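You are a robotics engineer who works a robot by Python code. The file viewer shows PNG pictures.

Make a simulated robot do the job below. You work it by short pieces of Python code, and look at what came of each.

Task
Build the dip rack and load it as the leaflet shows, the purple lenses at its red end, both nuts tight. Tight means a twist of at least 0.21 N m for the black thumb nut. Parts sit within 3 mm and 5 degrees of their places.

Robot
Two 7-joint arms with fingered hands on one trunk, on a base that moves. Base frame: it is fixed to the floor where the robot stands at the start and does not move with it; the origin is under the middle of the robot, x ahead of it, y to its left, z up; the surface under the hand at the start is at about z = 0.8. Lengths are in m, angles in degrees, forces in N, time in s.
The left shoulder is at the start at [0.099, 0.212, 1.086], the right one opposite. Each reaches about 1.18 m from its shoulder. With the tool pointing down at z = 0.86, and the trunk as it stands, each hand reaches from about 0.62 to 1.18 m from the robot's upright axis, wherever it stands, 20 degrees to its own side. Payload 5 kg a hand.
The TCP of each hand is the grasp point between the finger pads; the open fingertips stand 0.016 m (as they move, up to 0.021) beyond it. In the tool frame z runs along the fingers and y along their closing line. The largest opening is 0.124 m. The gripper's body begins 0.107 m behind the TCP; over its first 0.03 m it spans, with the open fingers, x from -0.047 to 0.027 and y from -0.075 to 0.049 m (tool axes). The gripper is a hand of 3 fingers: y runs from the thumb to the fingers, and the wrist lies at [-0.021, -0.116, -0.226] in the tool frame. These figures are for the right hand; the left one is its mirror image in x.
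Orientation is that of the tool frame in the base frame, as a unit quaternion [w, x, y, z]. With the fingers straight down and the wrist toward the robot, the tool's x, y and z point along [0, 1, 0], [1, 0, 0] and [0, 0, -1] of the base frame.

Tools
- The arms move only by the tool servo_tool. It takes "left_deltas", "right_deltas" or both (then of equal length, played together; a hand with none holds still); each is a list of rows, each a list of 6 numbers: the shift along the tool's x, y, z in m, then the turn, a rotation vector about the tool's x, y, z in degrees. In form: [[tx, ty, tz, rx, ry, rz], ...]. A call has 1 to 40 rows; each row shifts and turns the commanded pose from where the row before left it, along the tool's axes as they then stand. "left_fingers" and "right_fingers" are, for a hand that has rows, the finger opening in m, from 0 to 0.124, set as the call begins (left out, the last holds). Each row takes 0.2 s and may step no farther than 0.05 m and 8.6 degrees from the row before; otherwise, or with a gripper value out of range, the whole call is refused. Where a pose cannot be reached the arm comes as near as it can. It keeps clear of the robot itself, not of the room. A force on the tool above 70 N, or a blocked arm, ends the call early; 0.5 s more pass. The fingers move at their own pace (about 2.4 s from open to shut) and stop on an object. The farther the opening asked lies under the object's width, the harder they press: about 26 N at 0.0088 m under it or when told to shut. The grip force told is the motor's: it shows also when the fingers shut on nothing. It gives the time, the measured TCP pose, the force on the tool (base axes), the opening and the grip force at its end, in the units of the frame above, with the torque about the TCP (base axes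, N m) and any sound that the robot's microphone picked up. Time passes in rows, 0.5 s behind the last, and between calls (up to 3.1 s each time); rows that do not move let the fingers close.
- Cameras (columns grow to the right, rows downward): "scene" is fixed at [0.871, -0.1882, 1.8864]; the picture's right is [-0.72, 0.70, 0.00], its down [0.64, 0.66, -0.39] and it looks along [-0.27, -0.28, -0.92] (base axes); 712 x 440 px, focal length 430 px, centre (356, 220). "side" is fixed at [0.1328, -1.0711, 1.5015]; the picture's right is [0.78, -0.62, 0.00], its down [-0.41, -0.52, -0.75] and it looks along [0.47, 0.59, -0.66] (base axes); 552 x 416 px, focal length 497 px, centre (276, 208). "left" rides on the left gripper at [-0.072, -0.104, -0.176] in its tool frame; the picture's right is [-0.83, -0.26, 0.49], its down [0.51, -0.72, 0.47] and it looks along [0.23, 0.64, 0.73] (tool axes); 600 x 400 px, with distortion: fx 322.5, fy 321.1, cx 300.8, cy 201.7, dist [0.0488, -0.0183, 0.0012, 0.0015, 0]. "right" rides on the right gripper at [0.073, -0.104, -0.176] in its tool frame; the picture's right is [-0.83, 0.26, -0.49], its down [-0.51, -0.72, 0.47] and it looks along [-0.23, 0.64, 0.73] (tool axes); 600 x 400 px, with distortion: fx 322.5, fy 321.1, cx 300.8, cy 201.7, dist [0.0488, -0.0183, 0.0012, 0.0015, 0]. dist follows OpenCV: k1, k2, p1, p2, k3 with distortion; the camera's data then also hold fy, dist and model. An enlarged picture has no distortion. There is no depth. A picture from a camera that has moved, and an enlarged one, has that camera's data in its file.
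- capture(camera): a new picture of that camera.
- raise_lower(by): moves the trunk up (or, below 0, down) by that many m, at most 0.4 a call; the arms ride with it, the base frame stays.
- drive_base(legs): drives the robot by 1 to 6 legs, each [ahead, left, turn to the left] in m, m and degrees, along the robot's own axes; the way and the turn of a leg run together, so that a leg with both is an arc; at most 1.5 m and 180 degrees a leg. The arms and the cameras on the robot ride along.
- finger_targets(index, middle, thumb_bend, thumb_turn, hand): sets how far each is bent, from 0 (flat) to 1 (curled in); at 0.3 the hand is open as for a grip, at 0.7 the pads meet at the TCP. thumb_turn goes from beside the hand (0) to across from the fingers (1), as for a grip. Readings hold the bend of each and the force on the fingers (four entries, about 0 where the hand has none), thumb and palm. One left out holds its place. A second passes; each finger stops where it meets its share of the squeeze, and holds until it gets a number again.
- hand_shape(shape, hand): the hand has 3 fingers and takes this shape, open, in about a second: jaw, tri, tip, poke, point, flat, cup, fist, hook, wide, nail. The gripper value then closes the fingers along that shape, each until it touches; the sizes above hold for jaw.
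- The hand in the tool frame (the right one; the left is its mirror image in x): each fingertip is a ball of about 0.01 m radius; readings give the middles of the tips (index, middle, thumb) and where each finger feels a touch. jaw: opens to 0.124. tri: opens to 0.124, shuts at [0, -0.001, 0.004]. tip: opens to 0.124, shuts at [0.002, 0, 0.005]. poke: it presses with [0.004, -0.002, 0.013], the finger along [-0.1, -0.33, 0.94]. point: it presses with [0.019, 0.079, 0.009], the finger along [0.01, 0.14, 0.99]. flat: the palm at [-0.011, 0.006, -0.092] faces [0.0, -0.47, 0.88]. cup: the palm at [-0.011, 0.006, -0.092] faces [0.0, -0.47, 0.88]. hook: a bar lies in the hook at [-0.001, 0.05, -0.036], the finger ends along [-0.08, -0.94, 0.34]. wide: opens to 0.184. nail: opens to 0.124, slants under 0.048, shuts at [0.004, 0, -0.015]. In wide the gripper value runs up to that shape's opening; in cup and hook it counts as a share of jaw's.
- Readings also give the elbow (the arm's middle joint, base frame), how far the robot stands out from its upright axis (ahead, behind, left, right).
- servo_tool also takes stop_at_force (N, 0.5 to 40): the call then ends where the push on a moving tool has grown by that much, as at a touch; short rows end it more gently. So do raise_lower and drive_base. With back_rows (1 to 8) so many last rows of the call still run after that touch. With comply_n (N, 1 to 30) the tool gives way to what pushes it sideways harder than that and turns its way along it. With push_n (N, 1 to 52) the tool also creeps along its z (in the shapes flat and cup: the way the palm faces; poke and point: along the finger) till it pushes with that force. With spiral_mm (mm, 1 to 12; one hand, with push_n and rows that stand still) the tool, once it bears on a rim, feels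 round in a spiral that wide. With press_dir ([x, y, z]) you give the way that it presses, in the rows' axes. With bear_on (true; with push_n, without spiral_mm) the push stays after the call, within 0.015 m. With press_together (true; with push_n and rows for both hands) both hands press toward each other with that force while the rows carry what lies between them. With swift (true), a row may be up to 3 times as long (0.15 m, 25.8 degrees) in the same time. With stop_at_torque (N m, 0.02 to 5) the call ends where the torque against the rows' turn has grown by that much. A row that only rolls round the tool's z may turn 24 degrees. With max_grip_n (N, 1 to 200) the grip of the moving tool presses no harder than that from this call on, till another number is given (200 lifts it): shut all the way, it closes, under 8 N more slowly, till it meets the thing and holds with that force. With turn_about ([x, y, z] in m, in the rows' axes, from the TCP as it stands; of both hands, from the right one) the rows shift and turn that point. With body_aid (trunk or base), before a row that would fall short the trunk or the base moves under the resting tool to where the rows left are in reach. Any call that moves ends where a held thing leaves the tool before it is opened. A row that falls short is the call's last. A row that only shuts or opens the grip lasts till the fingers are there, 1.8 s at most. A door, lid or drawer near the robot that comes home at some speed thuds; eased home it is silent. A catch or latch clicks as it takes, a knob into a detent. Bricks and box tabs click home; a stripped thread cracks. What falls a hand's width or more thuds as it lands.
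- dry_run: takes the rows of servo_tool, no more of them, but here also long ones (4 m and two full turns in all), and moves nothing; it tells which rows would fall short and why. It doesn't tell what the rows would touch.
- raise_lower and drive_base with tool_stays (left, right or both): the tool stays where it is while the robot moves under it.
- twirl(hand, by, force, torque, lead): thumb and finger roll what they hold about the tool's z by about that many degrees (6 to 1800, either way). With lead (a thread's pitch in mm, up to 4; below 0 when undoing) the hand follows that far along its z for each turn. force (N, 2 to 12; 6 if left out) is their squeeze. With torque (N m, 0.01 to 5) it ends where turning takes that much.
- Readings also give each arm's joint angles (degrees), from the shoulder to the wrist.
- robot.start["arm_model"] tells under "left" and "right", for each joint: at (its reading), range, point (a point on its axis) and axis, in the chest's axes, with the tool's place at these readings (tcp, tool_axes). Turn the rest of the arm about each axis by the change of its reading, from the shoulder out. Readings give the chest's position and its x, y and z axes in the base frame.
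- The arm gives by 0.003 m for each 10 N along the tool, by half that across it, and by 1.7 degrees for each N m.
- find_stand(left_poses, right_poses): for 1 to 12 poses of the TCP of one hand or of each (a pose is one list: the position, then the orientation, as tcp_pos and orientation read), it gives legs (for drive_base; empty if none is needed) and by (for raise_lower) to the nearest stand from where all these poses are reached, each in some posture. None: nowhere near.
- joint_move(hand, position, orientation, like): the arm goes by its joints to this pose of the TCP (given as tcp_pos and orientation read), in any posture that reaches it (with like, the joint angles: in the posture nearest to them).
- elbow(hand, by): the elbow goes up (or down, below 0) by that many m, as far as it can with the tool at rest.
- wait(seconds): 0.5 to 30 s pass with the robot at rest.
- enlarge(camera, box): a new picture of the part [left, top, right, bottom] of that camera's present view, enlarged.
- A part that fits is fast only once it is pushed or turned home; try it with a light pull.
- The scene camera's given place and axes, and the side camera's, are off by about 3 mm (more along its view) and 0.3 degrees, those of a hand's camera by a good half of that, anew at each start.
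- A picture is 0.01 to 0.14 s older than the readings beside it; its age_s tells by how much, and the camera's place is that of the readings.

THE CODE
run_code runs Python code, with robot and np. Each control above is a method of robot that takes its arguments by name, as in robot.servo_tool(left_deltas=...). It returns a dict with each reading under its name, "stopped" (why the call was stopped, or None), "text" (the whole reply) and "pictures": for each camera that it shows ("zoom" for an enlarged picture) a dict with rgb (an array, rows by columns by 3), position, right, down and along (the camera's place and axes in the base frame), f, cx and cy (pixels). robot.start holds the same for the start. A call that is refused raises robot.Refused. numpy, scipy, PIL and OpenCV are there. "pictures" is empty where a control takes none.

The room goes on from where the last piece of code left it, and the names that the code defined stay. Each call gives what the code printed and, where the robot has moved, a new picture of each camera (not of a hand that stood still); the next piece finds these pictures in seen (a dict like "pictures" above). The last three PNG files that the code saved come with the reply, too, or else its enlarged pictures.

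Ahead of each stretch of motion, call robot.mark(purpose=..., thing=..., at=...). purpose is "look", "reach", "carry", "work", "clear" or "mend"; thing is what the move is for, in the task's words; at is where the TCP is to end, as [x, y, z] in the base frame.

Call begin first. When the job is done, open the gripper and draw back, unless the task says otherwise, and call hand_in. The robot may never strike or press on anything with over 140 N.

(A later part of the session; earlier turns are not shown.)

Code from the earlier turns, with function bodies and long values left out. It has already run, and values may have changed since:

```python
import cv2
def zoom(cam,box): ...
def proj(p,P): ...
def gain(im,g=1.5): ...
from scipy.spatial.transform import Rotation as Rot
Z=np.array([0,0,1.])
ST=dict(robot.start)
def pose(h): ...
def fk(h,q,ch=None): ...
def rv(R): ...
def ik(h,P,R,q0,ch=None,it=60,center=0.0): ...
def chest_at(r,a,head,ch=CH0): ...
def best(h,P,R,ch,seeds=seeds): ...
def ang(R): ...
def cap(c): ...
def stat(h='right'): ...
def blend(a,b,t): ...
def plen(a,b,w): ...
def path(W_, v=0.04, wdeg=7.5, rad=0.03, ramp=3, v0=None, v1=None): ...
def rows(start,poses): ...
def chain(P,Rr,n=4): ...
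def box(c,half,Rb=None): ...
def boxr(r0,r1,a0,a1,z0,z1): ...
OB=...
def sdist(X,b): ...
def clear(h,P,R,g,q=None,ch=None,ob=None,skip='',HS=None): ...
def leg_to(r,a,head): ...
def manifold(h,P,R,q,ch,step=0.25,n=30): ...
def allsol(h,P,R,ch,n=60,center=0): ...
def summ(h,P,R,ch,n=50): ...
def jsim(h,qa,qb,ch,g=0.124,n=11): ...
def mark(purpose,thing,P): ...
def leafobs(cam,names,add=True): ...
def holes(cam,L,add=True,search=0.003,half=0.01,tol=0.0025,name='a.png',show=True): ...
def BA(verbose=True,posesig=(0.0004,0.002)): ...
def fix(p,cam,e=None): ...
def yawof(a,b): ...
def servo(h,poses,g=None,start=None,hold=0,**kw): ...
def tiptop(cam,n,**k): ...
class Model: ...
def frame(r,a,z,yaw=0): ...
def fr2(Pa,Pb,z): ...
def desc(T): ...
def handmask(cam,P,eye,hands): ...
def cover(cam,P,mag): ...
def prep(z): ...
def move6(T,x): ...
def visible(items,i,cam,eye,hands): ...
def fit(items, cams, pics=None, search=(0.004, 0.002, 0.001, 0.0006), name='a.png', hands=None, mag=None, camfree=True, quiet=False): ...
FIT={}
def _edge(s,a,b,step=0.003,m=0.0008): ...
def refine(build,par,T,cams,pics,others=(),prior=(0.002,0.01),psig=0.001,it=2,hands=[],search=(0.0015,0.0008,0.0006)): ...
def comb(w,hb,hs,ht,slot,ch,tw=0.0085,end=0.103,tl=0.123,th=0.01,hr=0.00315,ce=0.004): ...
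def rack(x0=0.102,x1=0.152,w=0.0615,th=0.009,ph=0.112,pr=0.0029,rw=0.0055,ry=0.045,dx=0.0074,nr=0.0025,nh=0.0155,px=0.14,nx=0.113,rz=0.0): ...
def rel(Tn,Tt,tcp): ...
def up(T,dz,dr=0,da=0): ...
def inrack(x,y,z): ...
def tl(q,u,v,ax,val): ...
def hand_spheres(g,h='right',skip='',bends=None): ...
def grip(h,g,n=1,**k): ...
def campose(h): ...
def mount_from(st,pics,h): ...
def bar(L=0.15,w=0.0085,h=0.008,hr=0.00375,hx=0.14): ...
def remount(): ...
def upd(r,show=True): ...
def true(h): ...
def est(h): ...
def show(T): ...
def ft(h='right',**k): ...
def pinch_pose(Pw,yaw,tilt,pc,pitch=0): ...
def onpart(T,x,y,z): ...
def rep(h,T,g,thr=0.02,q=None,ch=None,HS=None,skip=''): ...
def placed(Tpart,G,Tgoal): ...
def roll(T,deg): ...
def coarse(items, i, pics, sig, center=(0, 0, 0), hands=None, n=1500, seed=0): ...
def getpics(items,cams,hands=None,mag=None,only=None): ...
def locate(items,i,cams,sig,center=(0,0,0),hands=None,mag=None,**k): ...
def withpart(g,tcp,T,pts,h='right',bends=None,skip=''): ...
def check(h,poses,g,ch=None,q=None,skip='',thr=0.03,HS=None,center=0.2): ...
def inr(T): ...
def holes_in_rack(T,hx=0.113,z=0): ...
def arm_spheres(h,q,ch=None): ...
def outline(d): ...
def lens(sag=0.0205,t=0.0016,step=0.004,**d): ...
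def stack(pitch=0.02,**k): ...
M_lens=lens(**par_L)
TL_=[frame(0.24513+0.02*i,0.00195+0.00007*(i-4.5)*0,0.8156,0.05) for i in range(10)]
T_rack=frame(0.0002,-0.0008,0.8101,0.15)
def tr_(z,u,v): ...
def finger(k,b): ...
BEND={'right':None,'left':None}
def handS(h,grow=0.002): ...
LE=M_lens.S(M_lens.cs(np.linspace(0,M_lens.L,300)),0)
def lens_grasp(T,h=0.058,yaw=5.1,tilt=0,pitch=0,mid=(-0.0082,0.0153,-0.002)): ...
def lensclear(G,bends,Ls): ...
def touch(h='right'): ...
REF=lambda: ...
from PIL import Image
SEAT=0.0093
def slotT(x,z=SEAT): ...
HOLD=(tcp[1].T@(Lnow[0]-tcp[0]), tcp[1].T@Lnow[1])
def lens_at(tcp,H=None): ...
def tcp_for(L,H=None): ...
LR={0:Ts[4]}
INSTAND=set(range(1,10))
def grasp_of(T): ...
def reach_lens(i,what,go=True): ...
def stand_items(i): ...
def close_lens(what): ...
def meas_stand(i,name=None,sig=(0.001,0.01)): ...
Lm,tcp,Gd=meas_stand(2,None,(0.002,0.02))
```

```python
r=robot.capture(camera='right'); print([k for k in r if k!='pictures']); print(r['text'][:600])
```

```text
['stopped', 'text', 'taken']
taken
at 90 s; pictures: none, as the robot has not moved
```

```python
LEs=np.hstack([LE[::3],np.full((len(LE[::3]),1),0.001)])
def carry_lens(i,x,what,Lm,tcp,go=True,name=None):
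    global HOLD
    HOLD=(tcp[1].T@(Lm[0]-tcp[0]), tcp[1].T@Lm[1])
    G=tcp_for(slotT(x+0.0005,0.033)); ztop=0.937+(tcp[0][2]-Lm[0][2])
    W_=[tcp,up(tcp,ztop-tcp[0][2]),up(G,ztop-G[0][2]),G]
    ps=path(W_,v=0.042,rad=0.028,ramp=2,v0=3)
    OB2=OB.pop('lenses'); check('right',ps,0.1,HS=withpart(0.1,tcp,Lm,LEs,bends=BEND['right']),center=0); OB['lenses']=OB2
    if not go: return
    mark('carry',what,tcp_for(slotT(x))[0]); r=servo('right',ps,start=tcp); INSTAND.discard(i); stat(); touch()
    return meas_rack(lens_at(G),name,True)
def meas_rack(Lp,name=None,wide=False):
    items=REF()+[(M_lens,Lp,(0.002,0.025))]+[(M_lens,T,None) for T in LR.values()]
    if wide: Ts=locate(items,4,['right','scene','side'],[0.002,0.002,0.002,0.02,0.02,0.02],name=name,quiet=True)
    else: Ts=fit(items,['right','scene','side'],search=(0.002,0.001,0.0006),name=name,quiet=True)
    n={c:sum(len(m[2]) for m in FIT['meas'] if m[0]==c and m[1]==4) for c in ('right','scene','side')}
    tcp=true('right'); print('fit ',inr(Ts[4]),n); print('hold',inr(lens_at(tcp))); print('true',show(tcp),'read',show(pose('right')))
    return Ts[4],tcp
Lm,tcp=carry_lens(2,0.07,'second yellow lens',Lm,tcp,name='a.png')
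```

```text
13 rows; ik err 0.0000 margin (15, 0, array([ 138.,   60., -100.,  129.,   62.,  -71.,   68.])) end [140.  32. -99. 122.  62. -79.  87.] {'table': (26, 'part', 0), 'tall': (6, 'part', 12), 'near': (7, 'part', 12), 'far': (8, 'part', 12)}
t 93.1 stopped: None | right joints allow a turn about the tool's z of: [130.0, -240.0]
right raz [ 0.0438 -0.0121  0.8997] ang [6.94 0.33 0.31] F [-0.4 -0.5 -1.3] M [0.01, -0.03, 0.03] gap 0.1815 grip 3.0 
   q [138.8, 32.2, -98.8, 122.2, 61.2, -79.1, 87.9] bend [0.0, 0.2, 0.25, 0.96] ff [0.1, 3.0, 0.1, 0.0, 2.6, 0.1] 
   tips [[0.0164, 0.1195, -0.0298], [-0.0147, 0.0927, 0.002], [0.0071, -0.0752, 0.0013]] fingers
   touch [None, [-0.0141, 0.085, 0.0006], [0.0057, -0.0626, -0.0061]] mean None
coarse raz [ 69.84   1.46 837.62] mm  yaw 0.16 pitch -0.00 roll -0.03
fit  rack xyz [68.58  2.48 26.33] yaw 0.30 pitch 1.00 roll -1.25 {'right': 40, 'scene': 13, 'side': 0}
hold rack xyz [68.26  1.27 31.98] yaw -0.05 pitch -0.03 roll 0.22
true raz [ 43.1 -10.8 901.3] ang [6.96 0.39 0.08] read raz [ 43.8 -12.1 899.7] ang [6.94 0.33 0.31]
at 93 s; pictures: scene, right, side, a.png
```

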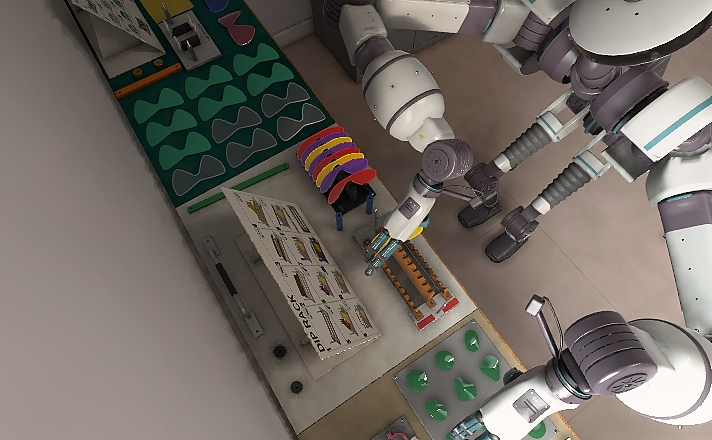

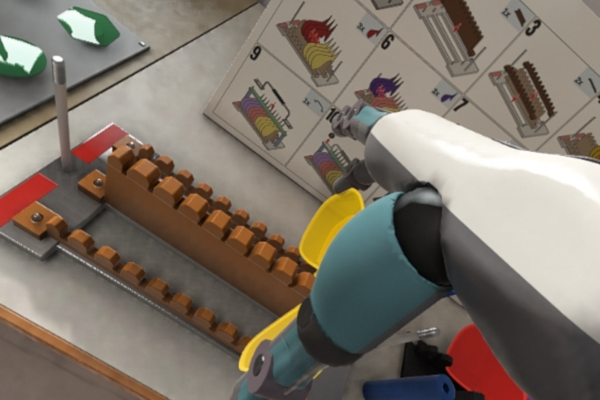

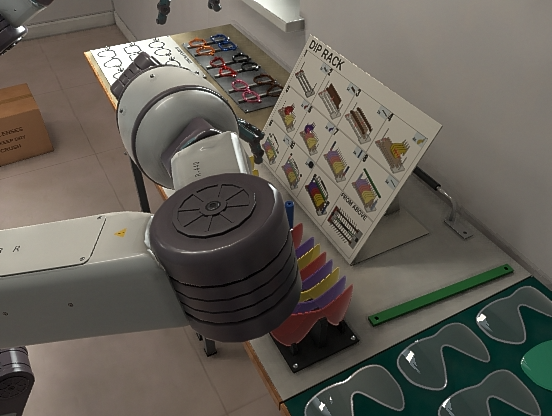

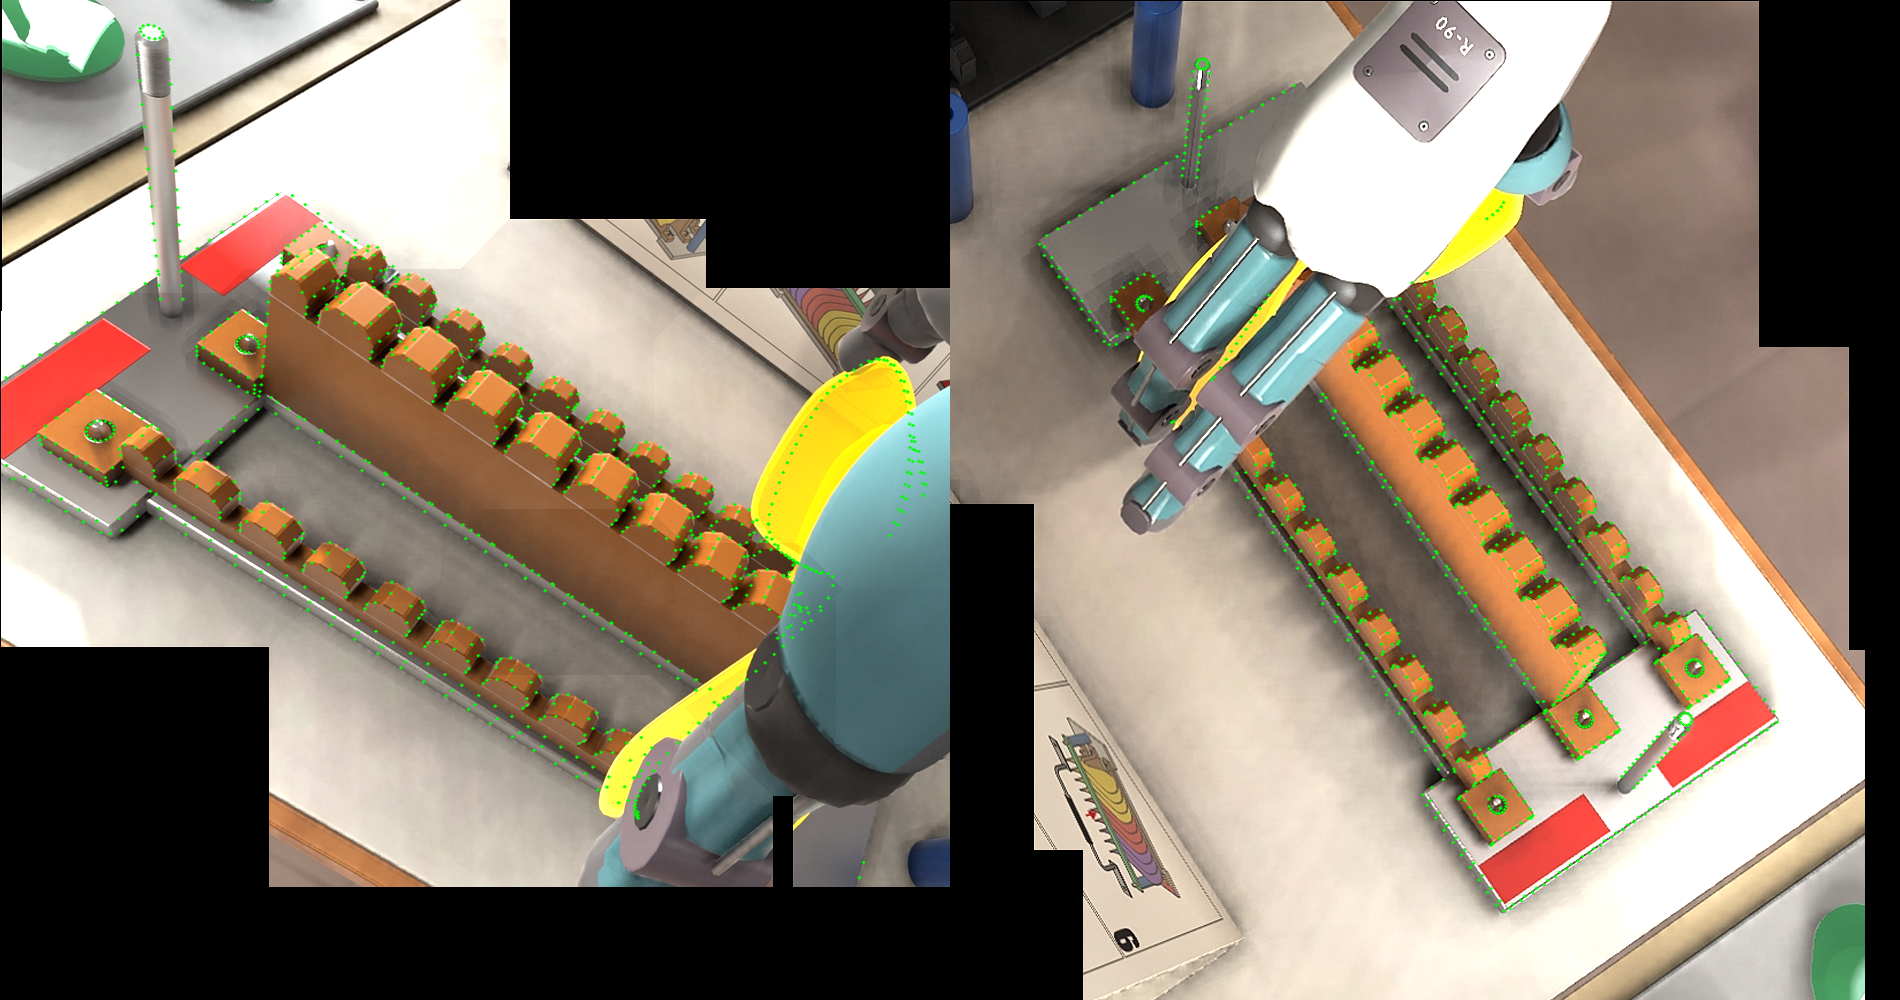

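```python
def swing(L,deg):
    c=onpart(L,-0.0213,0,0.060); Rr=Rot.from_rotvec(L[1][:,1]*np.radians(deg)).as_matrix(); return c+Rr@(L[0]-c),Rr@L[1]
Lh=lens_at(tcp)
p=zoom('right',[200,150,440,400]) 
im=gain(p['rgb'],1.3).copy(); pf=fix(p,'right')
for dg,col in ((0,(0,255,0)),(6,(255,0,0)),(12,(0,0,255))):
    L=swing(Lh,dg)
    for X in L[0]+LE@L[1].T:
        u,v=proj(pf,X); cv2.circle(im,(int(u),int(v)),1,col,-1)
Image.fromarray(im).resize((im.shape[1]*2,im.shape[0]*2),Image.LANCZOS).save('a.png')
```

```text
at 93 s; pictures: a.png
```

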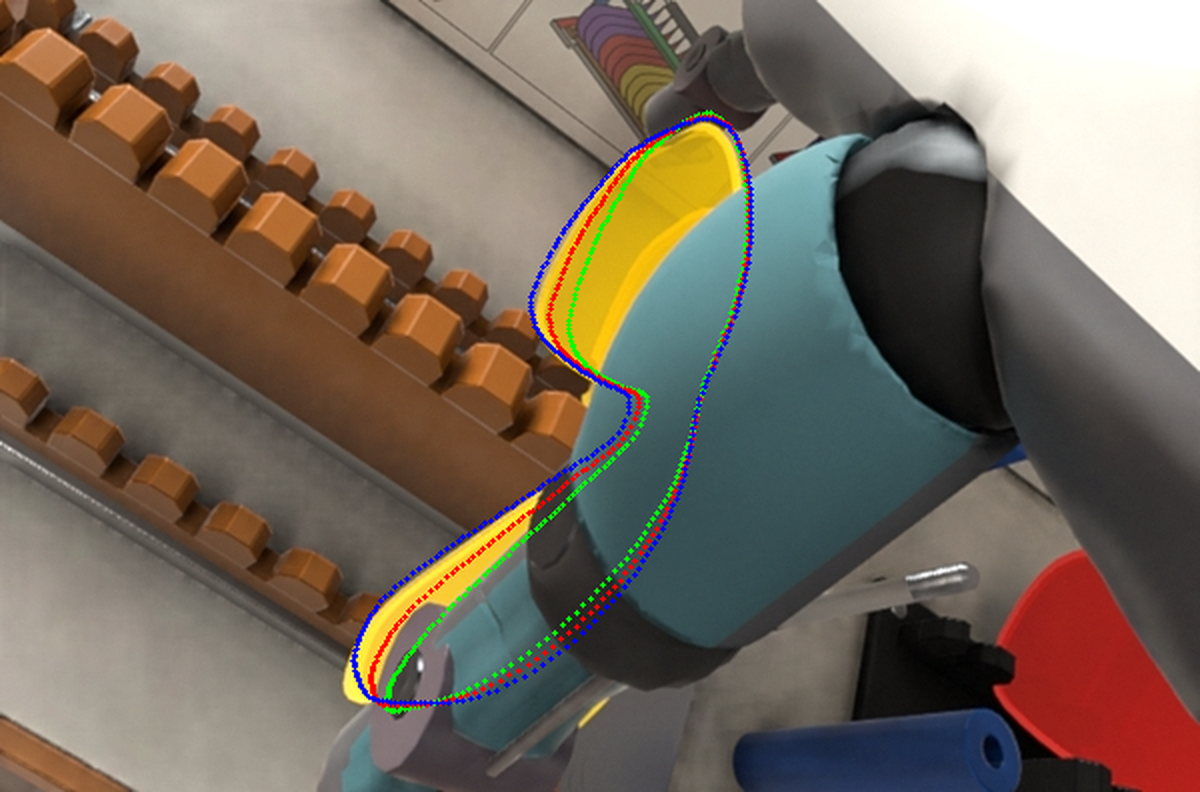

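```python
def meas_rack(Lp,name=None,wide=False,sw=6):
    items=REF()+[(M_lens,Lp,(0.002,0.04))]+[(M_lens,T,None) for T in LR.values()]
    if wide: Ts=locate(items,4,['right','scene','side'],[0.0015,0.0015,0.002,1,sw,1.2],center=(-0.0213,0,0.06),name=name,quiet=True)
    else: Ts=fit(items,['right','scene','side'],search=(0.002,0.001,0.0006),name=name,quiet=True)
    n={c:(sum(len(m[2]) for m in FIT['meas'] if m[0]==c and m[1]==4)) for c in ('right','scene','side')}
    res=np.concatenate([r for m,r in zip(FIT['meas'],FIT['rs']) if m[1]==4])
    tcp=true('right'); print('fit ',inr(Ts[4]),n,'res %.2f'%np.median(np.abs(res)*0.2)); print('hold',inr(lens_at(tcp))); print('true',show(tcp),'read',show(pose('right')))
    return Ts[4],tcp
Lm,tcp=meas_rack(swing(Lh,12),'a.png',True,3)
for s in (-1,1): print(((onpart(Lm,-0.0213,s*0.075,0.06)-tcp[0])@tcp[1]*1000).round(1))
```

```text
coarse raz [ 59.02   0.51 837.32] mm  yaw -0.96 pitch 7.07 roll 1.69
fit  rack xyz [57.93  1.42 27.85] yaw -0.59 pitch 7.78 roll 1.67 {'right': 71, 'scene': 23, 'side': 0} res 0.19
hold rack xyz [68.27  1.29 31.97] yaw -0.04 pitch -0.01 roll 0.19
true raz [ 43.2 -10.7 901.3] ang [6.96 0.41 0.1 ] read raz [ 43.8 -12.1 899.7] ang [6.94 0.33 0.31]
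[  6.8 -64.7   3.7]
[-13.1  83.8  -1.7]
at 93 s; pictures: a.png
```

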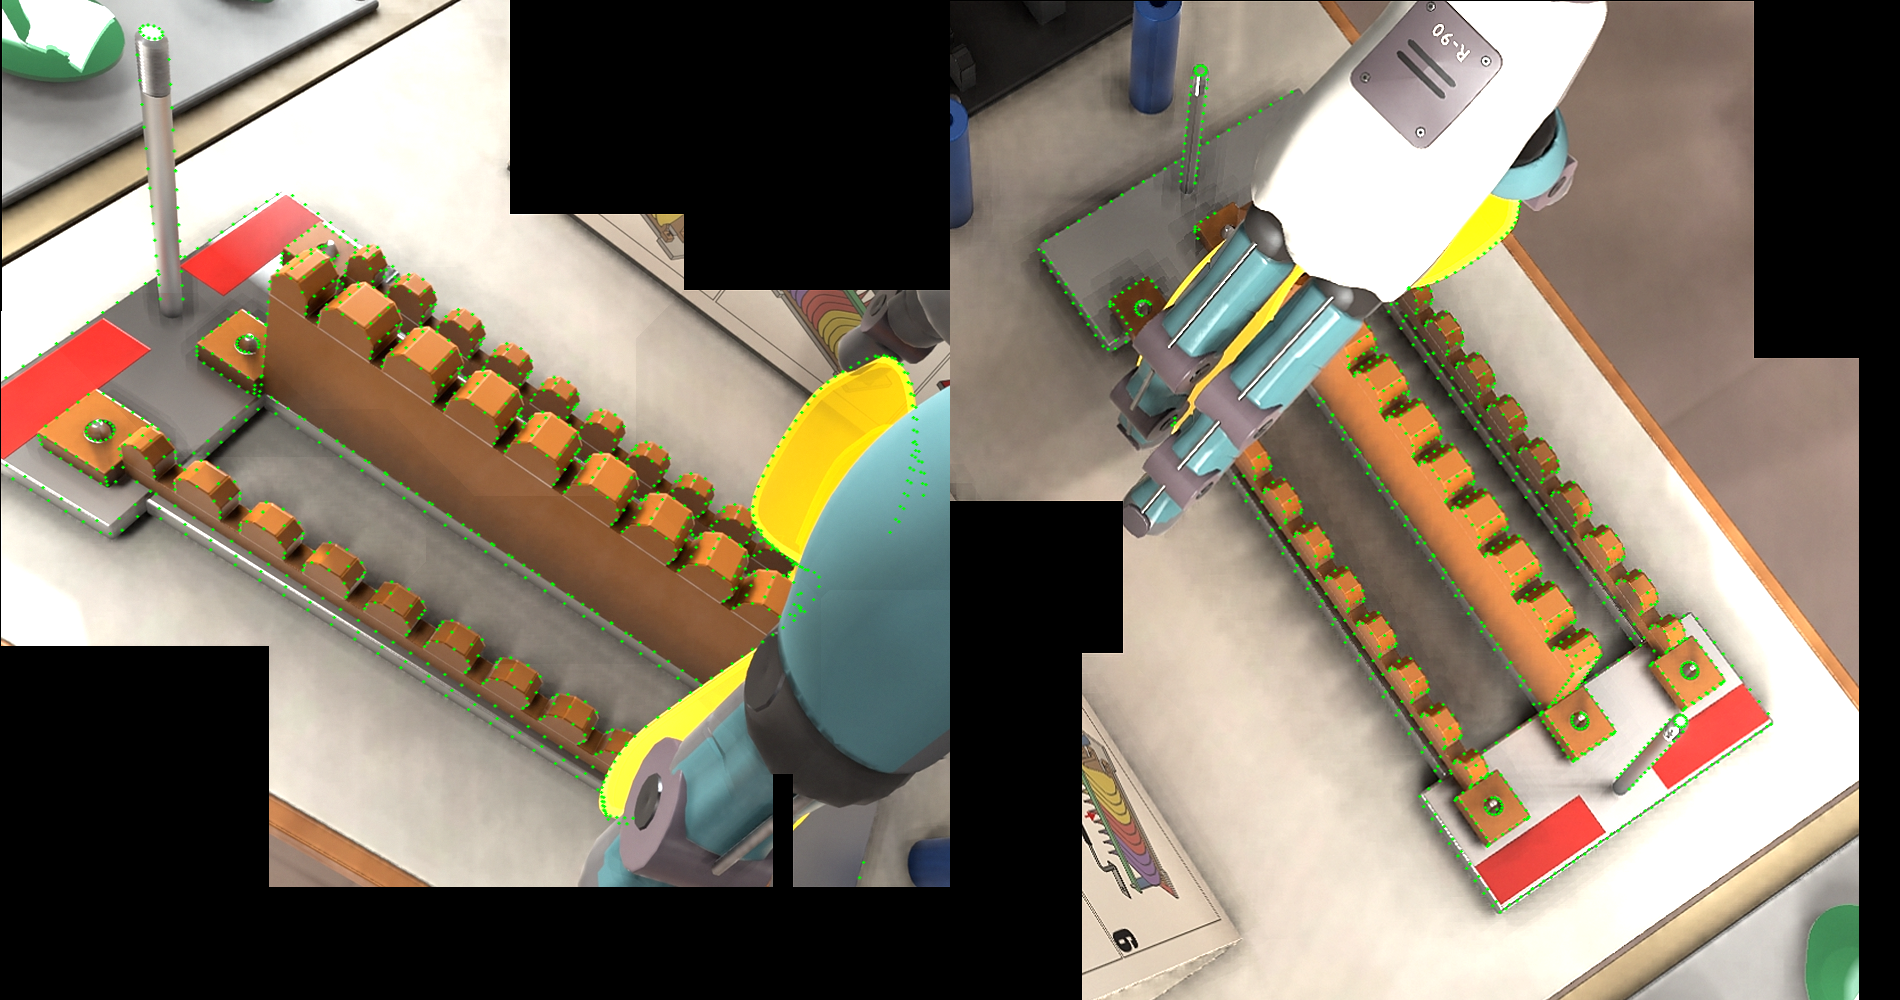

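```python
HOLD=(tcp[1].T@(Lm[0]-tcp[0]), tcp[1].T@Lm[1])
G=tcp_for(slotT(0.07,0.029)); print(show(G))
ps=path([tcp,G],v=0.02,wdeg=4,ramp=1)
check('right',ps,0.1,HS=withpart(0.1,tcp,Lm,LEs,bends=BEND['right']),center=0)
print(lensclear(tcp_for(slotT(0.07)),dict(i=0,m=0.19,t=0.28),LR))
mark('mend','second yellow lens',G[0]); servo('right',ps,start=tcp); stat(); touch()
Lm,tcp=meas_rack(lens_at(G),None,True,3)
```

```text
raz [ 46.9 -10.5 900.2] ang [ 7.44  3.07 -7.4 ]
3 rows; ik err 0.0000 margin (23, 0, array([139.,  31., -99., 121.,  62., -80.,  87.])) end [ 141.   29. -100.  119.   65.  -84.   83.] {'tall': (4, 'part', 0), 'near': (2, 'part', 0), 'far': (4, 'part', 2)}
{(0, 't'): (np.float64(2.6), 62)}
t 94.3 stopped: None | right joints allow a turn about the tool's z of: [130.0, -240.0]
right raz [ 0.0477 -0.011   0.9009] ang [ 7.48  2.88 -7.39] F [-0.3 -0.5 -0.9] M [-0.01, -0.02, 0.01] gap 0.1815 grip 2.7 
   q [142.2, 28.6, -100.9, 119.7, 65.7, -83.3, 83.9] bend [0.0, 0.2, 0.25, 0.96] ff [0.0, 3.0, 0.0, 0.0, 2.7, 0.0] 
   tips [[0.0164, 0.1195, -0.0298], [-0.0147, 0.0927, 0.002], [0.0071, -0.0752, 0.0013]] fingers
   touch [None, [-0.0148, 0.0847, 0.0], [0.0053, -0.0637, -0.0061]] mean None
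coarse raz [ 70.62  -1.43 839.64] mm  yaw -0.53 pitch 0.25 roll 0.37
fit  rack xyz [70.81 -1.42 28.85] yaw -0.07 pitch 0.75 roll 0.25 {'right': 80, 'scene': 0, 'side': 0} res 0.18
hold rack xyz [71.8 -1.5 29.3] yaw 0.01 pitch -0.05 roll -0.04
true raz [ 48.7 -12.  900.5] ang [ 7.45  3.11 -7.45] read raz [ 47.7 -11.  900.9] ang [ 7.48  2.88 -7.39]
at 94 s; pictures: scene, right, side, 784_zoom.png, 785_zoom.png, 786_zoom.png
```

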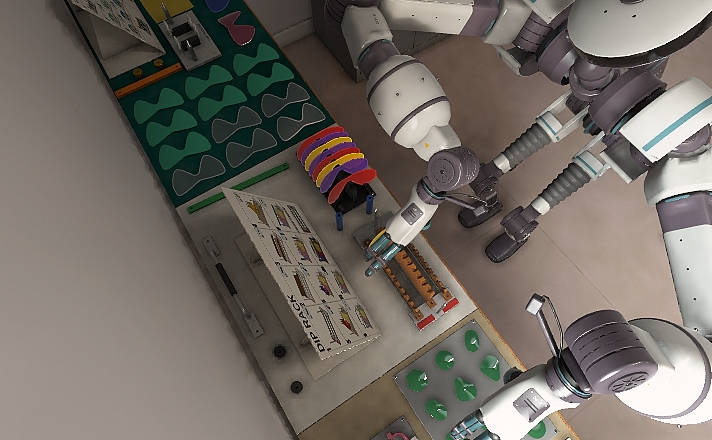

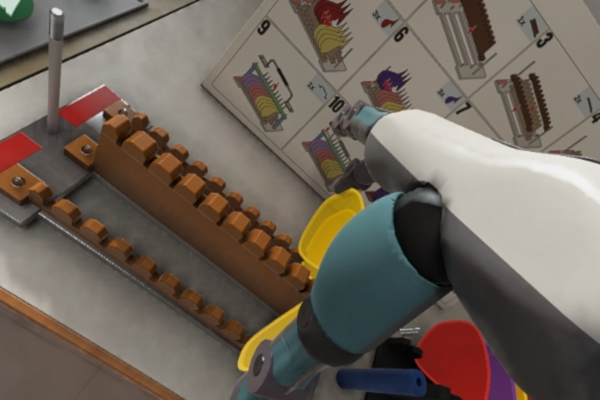

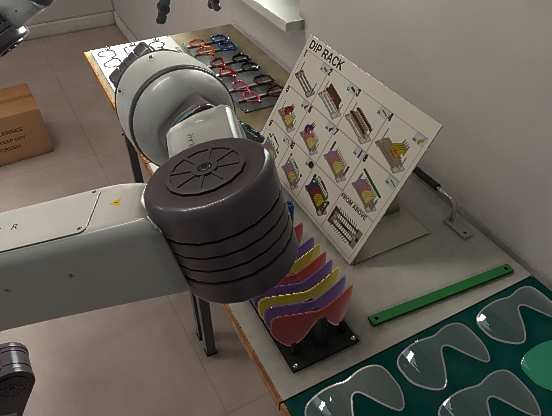

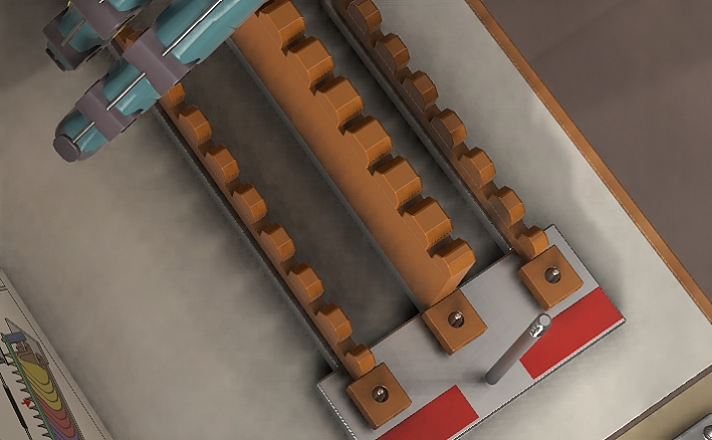

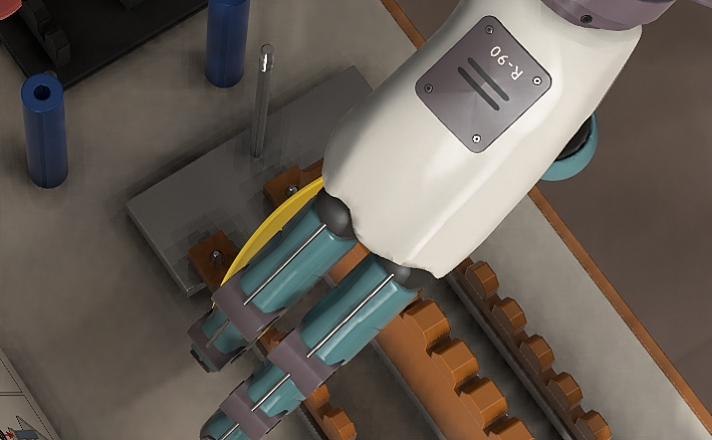

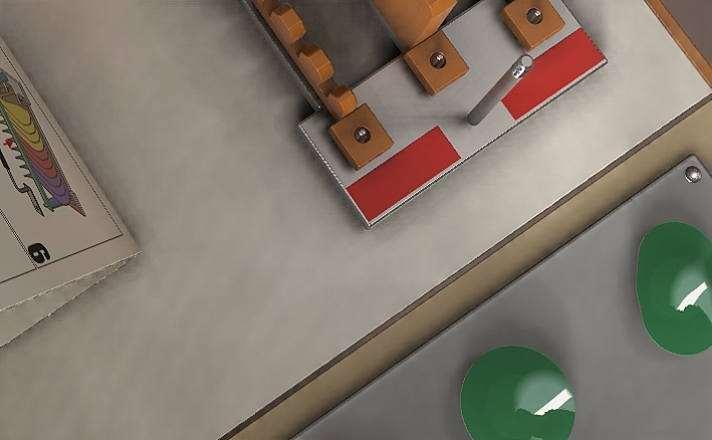

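```python
def lower_lens(x,what,Lm,tcp,w=0.35):
    global HOLD
    Lnow=blend(Lm,lens_at(tcp),w); HOLD=(tcp[1].T@(Lnow[0]-tcp[0]), tcp[1].T@Lnow[1])
    z0=(Lnow[0]-T_rack[0])[2]
    G=tcp_for(slotT(x,SEAT-0.001)); G1=tcp_for(slotT(x,min(z0-0.003,0.027)))
    ps=[G1]+[blend(G1,G,t) for t in (0.27,0.54,0.8,1)]
    mark('carry',what,G[0]); r=servo('right',ps,start=tcp,stop_at_force=3); stat(); touch()
    return meas_rack(lens_at(est('right')))
Lm,tcp=lower_lens(0.07,'second yellow lens',Lm,tcp)
```

```text
t 95.8 stopped: None | right joints allow a turn about the tool's z of: [120.0, -240.0]
right raz [ 0.0467 -0.0099  0.879 ] ang [ 7.45  3.11 -7.8 ] F [-0.2 -0.2  2.7] M [-0.02, -0.08, 0.04] gap 0.1815 grip 3.3 
   q [140.5, 28.0, -101.7, 119.3, 63.8, -83.1, 84.4] bend [0.0, 0.2, 0.25, 0.96] ff [0.0, 2.9, 0.0, 0.0, 3.4, 0.1] 
   tips [[0.0164, 0.1195, -0.0298], [-0.0147, 0.0927, 0.002], [0.0071, -0.0752, 0.0013]] fingers
   touch [None, [-0.0142, 0.0853, 0.0001], [0.0058, -0.0648, -0.0056]] mean None
fit  rack xyz [70.17  0.52  8.49] yaw 0.33 pitch -0.99 roll 0.09 {'right': 51, 'scene': 0, 'side': 0} res 0.16
hold rack xyz [69.41  0.74  8.67] yaw -0.01 pitch 0.06 roll 0.06
true raz [ 46.5  -9.7 880. ] ang [ 7.47  3.25 -7.85] read raz [ 46.7  -9.9 879. ] ang [ 7.45  3.11 -7.8 ]
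at 96 s; pictures: scene, right, side, 798_zoom.png, 799_zoom.png, 800_zoom.png
```

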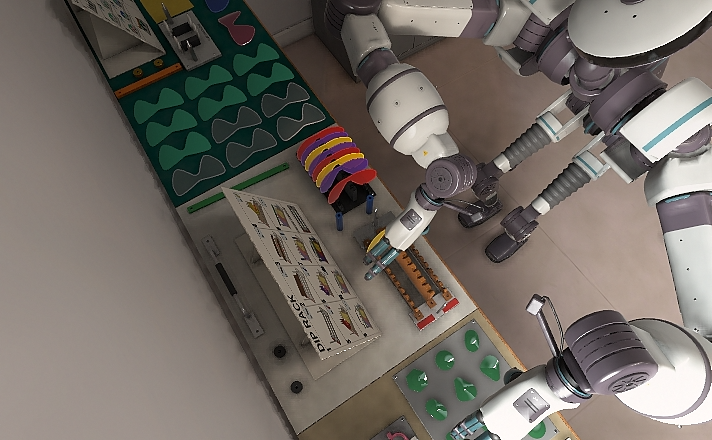

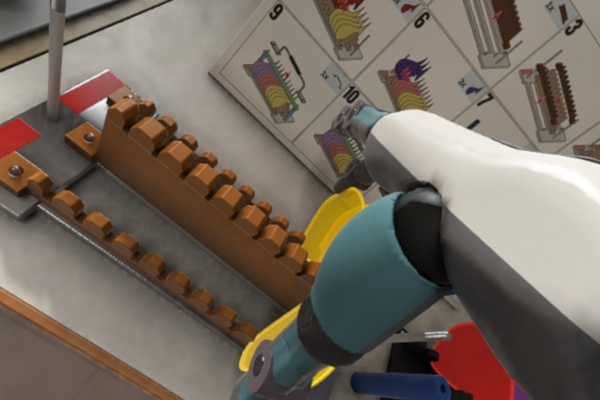

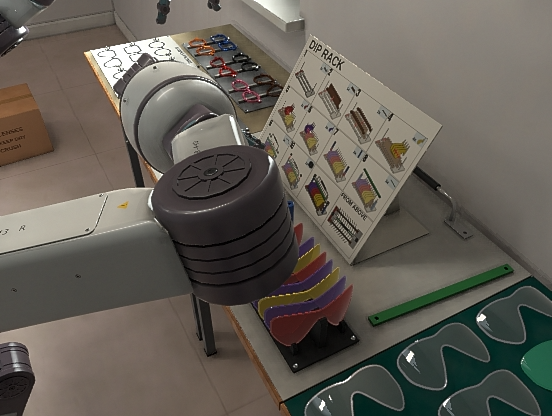

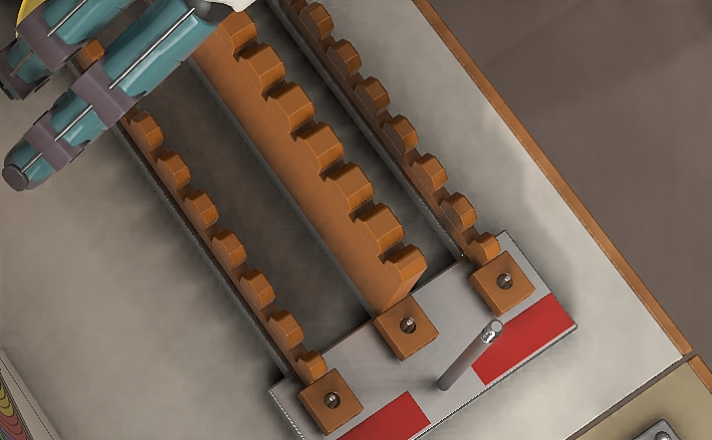

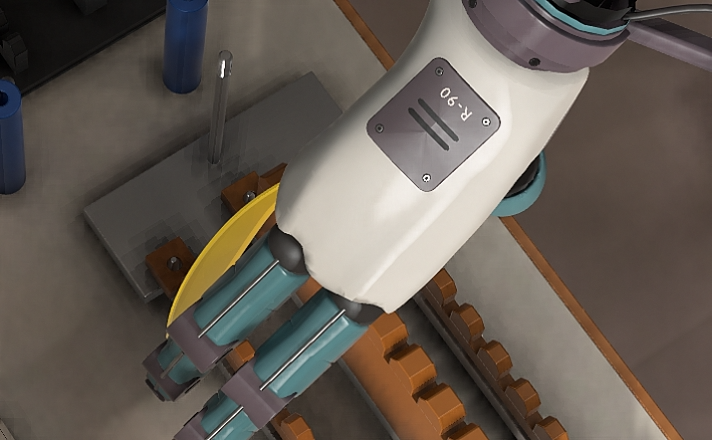

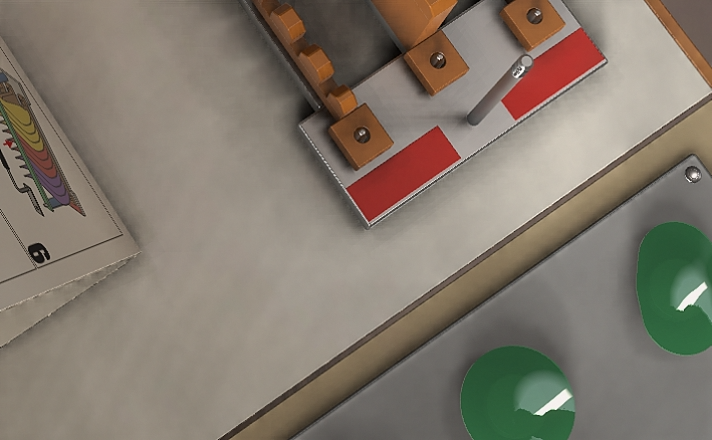

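```python
def tiny(): Image.fromarray(np.zeros((8,8,3),np.uint8)).save('t.png')
def release_lens(i,x,what,m=0.14,t=0.17):
    mark('clear',what,pose('right')[0]); ft(middle=m,thumb_bend=t,thumb_turn=1.0); stat(); BEND['right']=dict(i=0,m=m,t=t)
    Lm,tcp=meas_rack(slotT(x)); LR[i]=Lm
    return Lm
release_lens(2,0.07,'second yellow lens')
G=reach_lens(4,'third yellow lens',go=False); tiny()
```

```text
t 97.1 stopped: None | 
right raz [ 0.046  -0.0102  0.878 ] ang [ 7.28  3.26 -7.65] F [ 0.1  0.2 -0.2] M [0.01, 0.01, -0.03] gap 0.1905 grip 0.0 
   q [140.4, 28.0, -101.7, 119.3, 63.9, -83.1, 84.4] bend [0.0, 0.14, 0.27, 0.98] ff [0.1, 0.1, 0.0, 0.1, 0.0, 0.0] 
   tips [[0.0164, 0.1195, -0.0298], [-0.0144, 0.1067, -0.0037], [0.001, -0.0852, -0.0016]] fingers
fit  rack xyz [69.04  0.49 10.29] yaw 0.33 pitch -0.63 roll 0.11 {'right': 67, 'scene': 0, 'side': 0} res 0.13
hold rack xyz [69.42  0.81  7.58] yaw -0.02 pitch 0.08 roll -0.07
true raz [ 46.5  -9.5 878.9] ang [ 7.45  3.37 -7.81] read raz [ 46.  -10.2 878. ] ang [ 7.28  3.26 -7.65]
12 rows; ik err 0.0000 margin (15, 10, array([ 140.,   65., -102.,  129.,   63.,  -68.,   64.])) end [ 139.   65. -102.  129.   62.  -68.   64.] {}
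{(102, 't'): 11.9, (4, 't'): 5.6, (4, 'm'): 11.3}
at 97 s; pictures: scene, right, side, t.png
```

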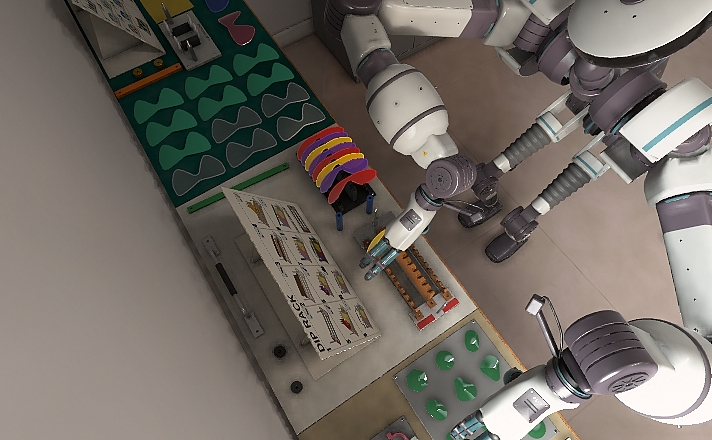

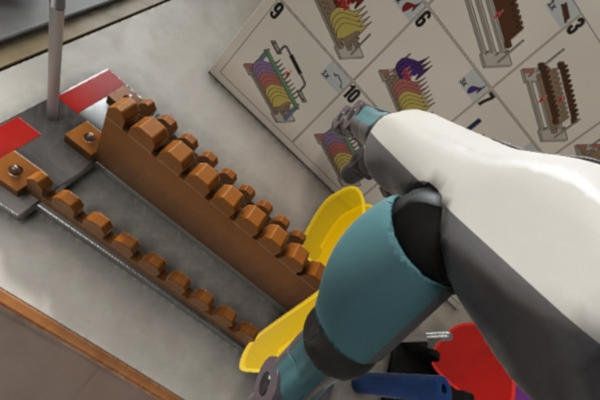

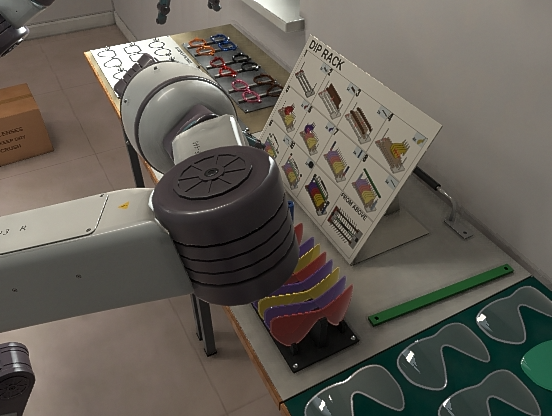

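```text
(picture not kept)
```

```python
def reach_lens(i,what,go=True,bias=(-0.0012,0,0)):
    tcp=true('right'); G=up(grasp_of(TL_[i]),bias[2],bias[0],bias[1]); zt=0.942
    W_=[tcp,up(tcp,zt-tcp[0][2]),up(G,zt-G[0][2]),G]
    ps=path(W_,v=0.042,rad=0.028,ramp=2,v1=3)
    OB2=OB.pop('lenses')
    check('right',ps,0.1,HS=hand_spheres(0.1,bends=BEND['right']),center=0); OB['lenses']=OB2
    Ls={j:TL_[j] for j in INSTAND}; Ls.update({100+k:v for k,v in LR.items()}); w={}
    for P in ps:
        for k,v in lensclear(P,BEND['right'],Ls).items(): w[k]=min(w.get(k,99),float(v[0]))
    print(w)
    if go:
        assert min(w.values(),default=9)>3
        mark('reach',what,G[0]); servo('right',ps,start=tcp); stat()
    return G
G=reach_lens(4,'third yellow lens')
Lm,tcp,Gd=meas_stand(4); tiny()
```

```text
12 rows; ik err 0.0000 margin (15, 10, array([ 140.,   65., -102.,  129.,   63.,  -68.,   64.])) end [ 139.   65. -102.  129.   62.  -68.   64.] {}
{(102, 't'): 11.9, (4, 't'): 5.6, (4, 'm'): 11.4}
t 100.1 stopped: None | right joints allow a turn about the tool's z of: [110.0, -220.0]
right raz [ 0.2972 -0.0108  0.8743] ang [6.62 0.82 0.29] F [-0.  -0.4 -0.6] M [-0.02, -0.01, 0.02] gap 0.1908 grip 0.0 
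   q [137.9, 64.7, -101.9, 128.6, 61.1, -67.5, 64.3] bend [0.0, 0.14, 0.28, 0.98] ff [0.0, 0.0, 0.1, 0.0, 0.1, 0.0] 
   tips [[0.0164, 0.1195, -0.0298], [-0.0144, 0.1067, -0.0037], [-0.0008, -0.0845, -0.0031]] fingers
lens raz [325.04   2.01 815.72] mm  yaw 0.09 pitch 0.07 roll -0.23
true raz [297.  -10.2 874. ] ang [6.6  1.06 0.1 ] 
want raz [297.8  -9.1 874.9] ang [6.49 1.02 0.09] 
read raz [297.2 -10.8 874.3] ang [6.62 0.82 0.29]
hold [-29.4  10.   58.1] [-179.2   -0.1 -173.5]
at 100 s; pictures: scene, right, side, t.png
```

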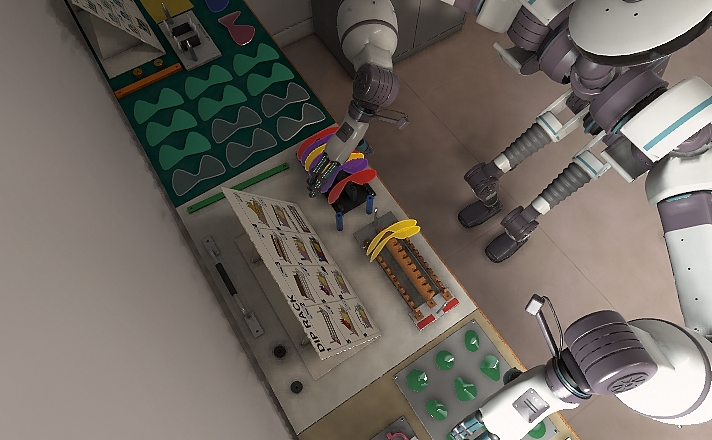

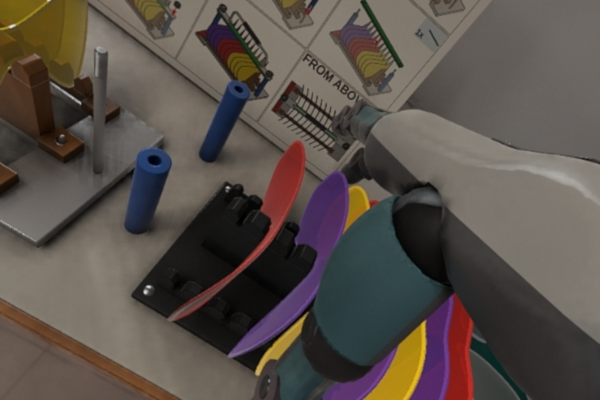

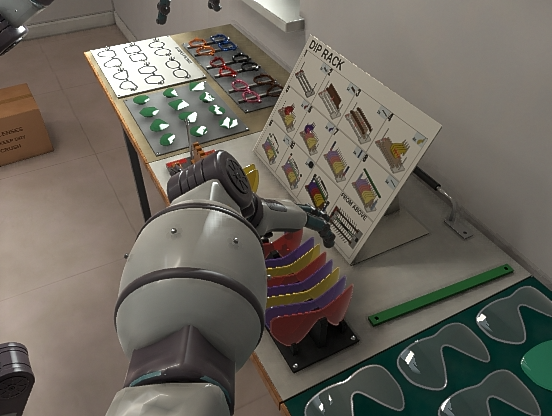

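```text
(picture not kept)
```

```python
def close_lens(what):
    mark('reach',what,pose('right')[0])
    for k in range(2):
        ft(middle=0.24,thumb_bend=0.30,thumb_turn=1.0); stat(); touch()
        if ST['right_finger forces'][1]>4.6: break
    BEND['right']=dict(i=0,m=0.17,t=0.29)
print(ST['right_finger forces'])
close_lens('third yellow lens')
Lm,tcp,Gd=meas_stand(4,None,(0.002,0.02)); tiny()
```

```text
[0.0, 0.0, 0.1, 0.0, 0.1, 0.0]
t 101.2 stopped: None | 
right raz [ 0.2956 -0.0115  0.8746] ang [6.86 0.81 0.13] F [0.5 0.2 3.3] M [0.02, 0.08, 0.17] gap 0.1817 grip 8.7 
   q [138.0, 64.7, -101.9, 128.5, 61.4, -67.4, 64.0] bend [0.0, 0.2, 0.21, 0.98] ff [0.1, 8.6, 0.1, 0.0, 8.5, 0.0] 
   tips [[0.0164, 0.1195, -0.0298], [-0.015, 0.093, 0.001], [0.0054, -0.0751, 0.0014]] fingers
   touch [None, [-0.0164, 0.0866, 0.0002], [0.0043, -0.0632, -0.0068]] mean [0.21, 0.06, 0.51]
lens raz [325.44   0.97 816.32] mm  yaw -1.02 pitch -0.65 roll -0.13
true raz [296.8 -10.4 875.3] ang [6.75 1.07 0.16] 
want raz [297.3  -9.7 875.2] ang [ 5.37  1.   -0.63] 
read raz [295.6 -11.5 874.6] ang [6.86 0.81 0.13]
hold [-29.9   9.   58.7] [-179.     0.7 -172.2]
at 101 s; pictures: scene, right, side, t.png
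```

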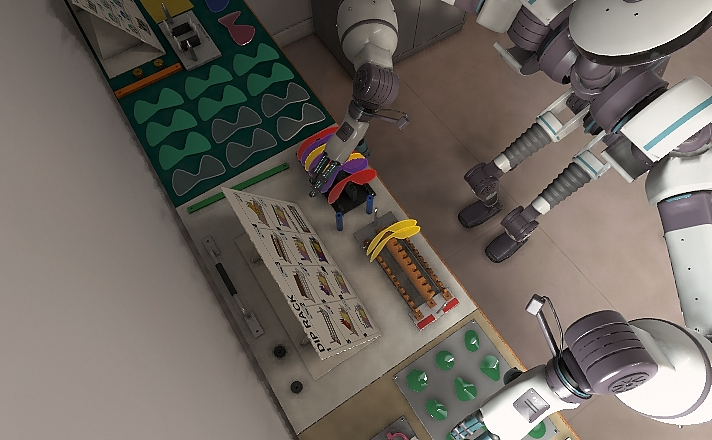

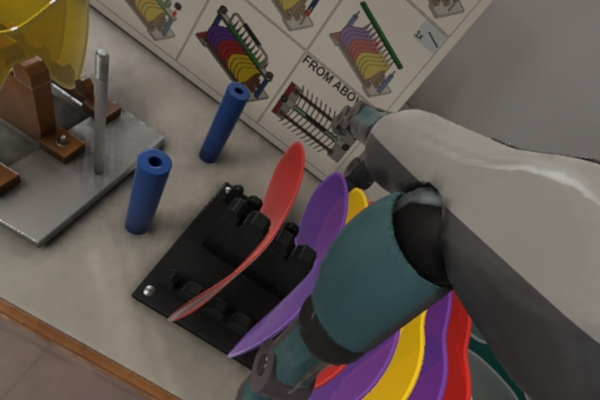

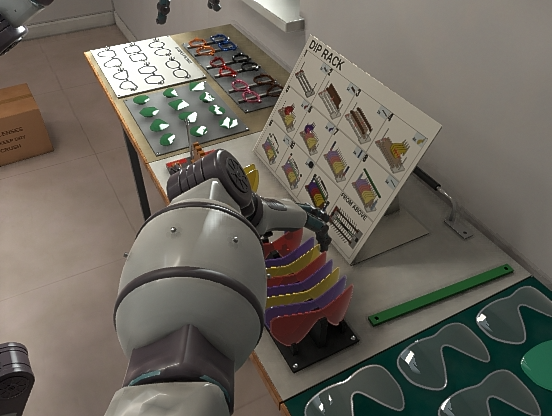

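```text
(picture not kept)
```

```python
def carry_lens(i,x,what,Lm,tcp,go=True,name=None,dyaw=0.0):
    global HOLD
    HOLD=(tcp[1].T@(Lm[0]-tcp[0]), tcp[1].T@Lm[1])
    G=tcp_for(slotT(x+0.0007,0.034)); dz=0.938-Lm[0][2]
    L1=(Lm[0]+Z*0.008,Rot.from_rotvec(Z*np.radians(dyaw)).as_matrix()@Lm[1]); T1=tcp_for(L1)
    W_=[tcp,T1,up(T1,dz-0.008),up(G,tcp[0][2]+dz-G[0][2]),G]
    ps=path(W_,v=0.042,rad=[0.002,0.028,0.028],ramp=2,v0=4)
    OB2=OB.pop('lenses'); check('right',ps,0.1,HS=withpart(0.1,tcp,Lm,LEs,bends=BEND['right']),center=0); OB['lenses']=OB2
    if not go: return
    mark('carry',what,tcp_for(slotT(x))[0]); r=servo('right',ps,start=tcp); INSTAND.discard(i); stat(); touch()
    return meas_rack(lens_at(G),name,True)
Lm,tcp=carry_lens(4,0.05,'third yellow lens',Lm,tcp,dyaw=1.3); tiny()
```

```text
15 rows; ik err 0.0000 margin (16, 1, array([ 140.,   65., -101.,  128.,   65.,  -68.,   61.])) end [ 141.   30. -100.  121.   63.  -77.   88.] {'table': (24, 'part', 0), 'tall': (6, 'part', 14), 'near': (8, 'part', 14), 'far': (9, 'part', 14)}
t 102.4 stopped: stopped in row 4 (right hand): the held thing left the tool; the commanded pose is now the measured one | right joints allow a turn about the tool's z of: [130.0, -220.0] ; stopped in row 4 (right hand): the held thing left the tool; the commanded pose is now the measured one
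right raz [ 0.2986 -0.0083  0.9097] ang [7.59 0.89 0.06] F [-0.1  0.5  0.4] M [0.01, 0.04, 0.02] gap 0.1708 grip 0.2 
   q [140.0, 64.9, -99.3, 128.2, 65.6, -69.5, 61.2] bend [0.0, 0.26, 0.33, 0.93] ff [0.0, 0.0, 0.0, 0.0, 0.0, 0.0] 
   tips [[0.0164, 0.1195, -0.0298], [-0.0148, 0.0787, 0.0061], [0.0101, -0.0642, 0.0055]] fingers
   touch None mean None
coarse raz [ 29.97  -0.74 836.34] mm  yaw 3.59 pitch 21.33 roll 5.08
fit  rack xyz [29.28 -0.65 26.54] yaw 3.87 pitch 21.75 roll 5.29 {'right': 0, 'scene': 91, 'side': 0} res 0.30
hold rack xyz [325.9    3.55  40.45] yaw -0.45 pitch -0.61 roll 0.14
true raz [297.7  -8.4 909.5] ang [7.47 0.79 0.16] read raz [298.6  -8.3 909.7] ang [7.59 0.89 0.06]
at 102 s; pictures: scene, right, side, t.png
```

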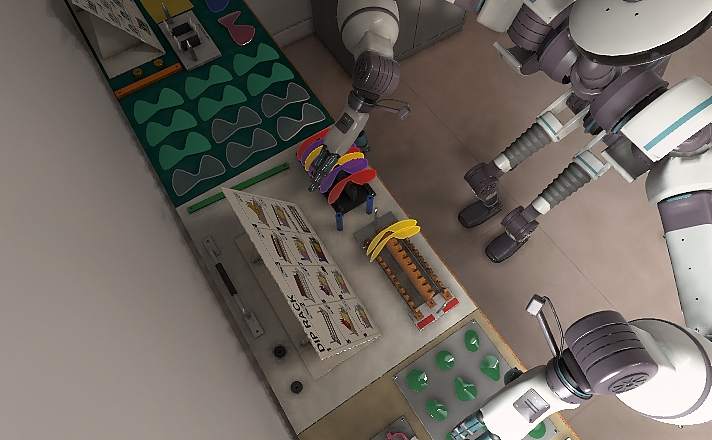

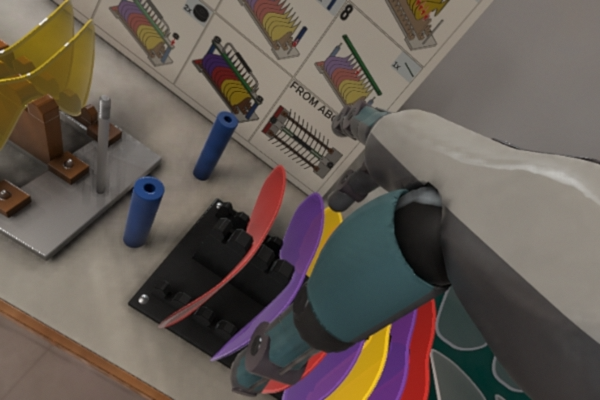

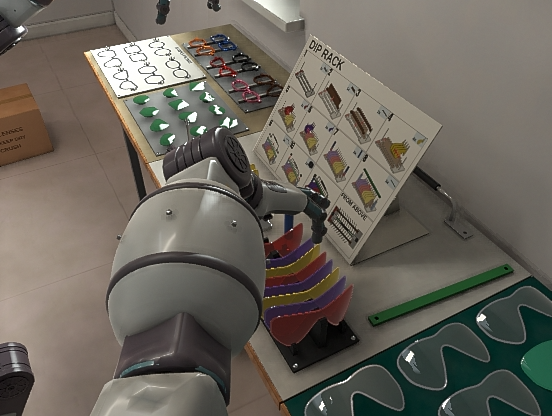

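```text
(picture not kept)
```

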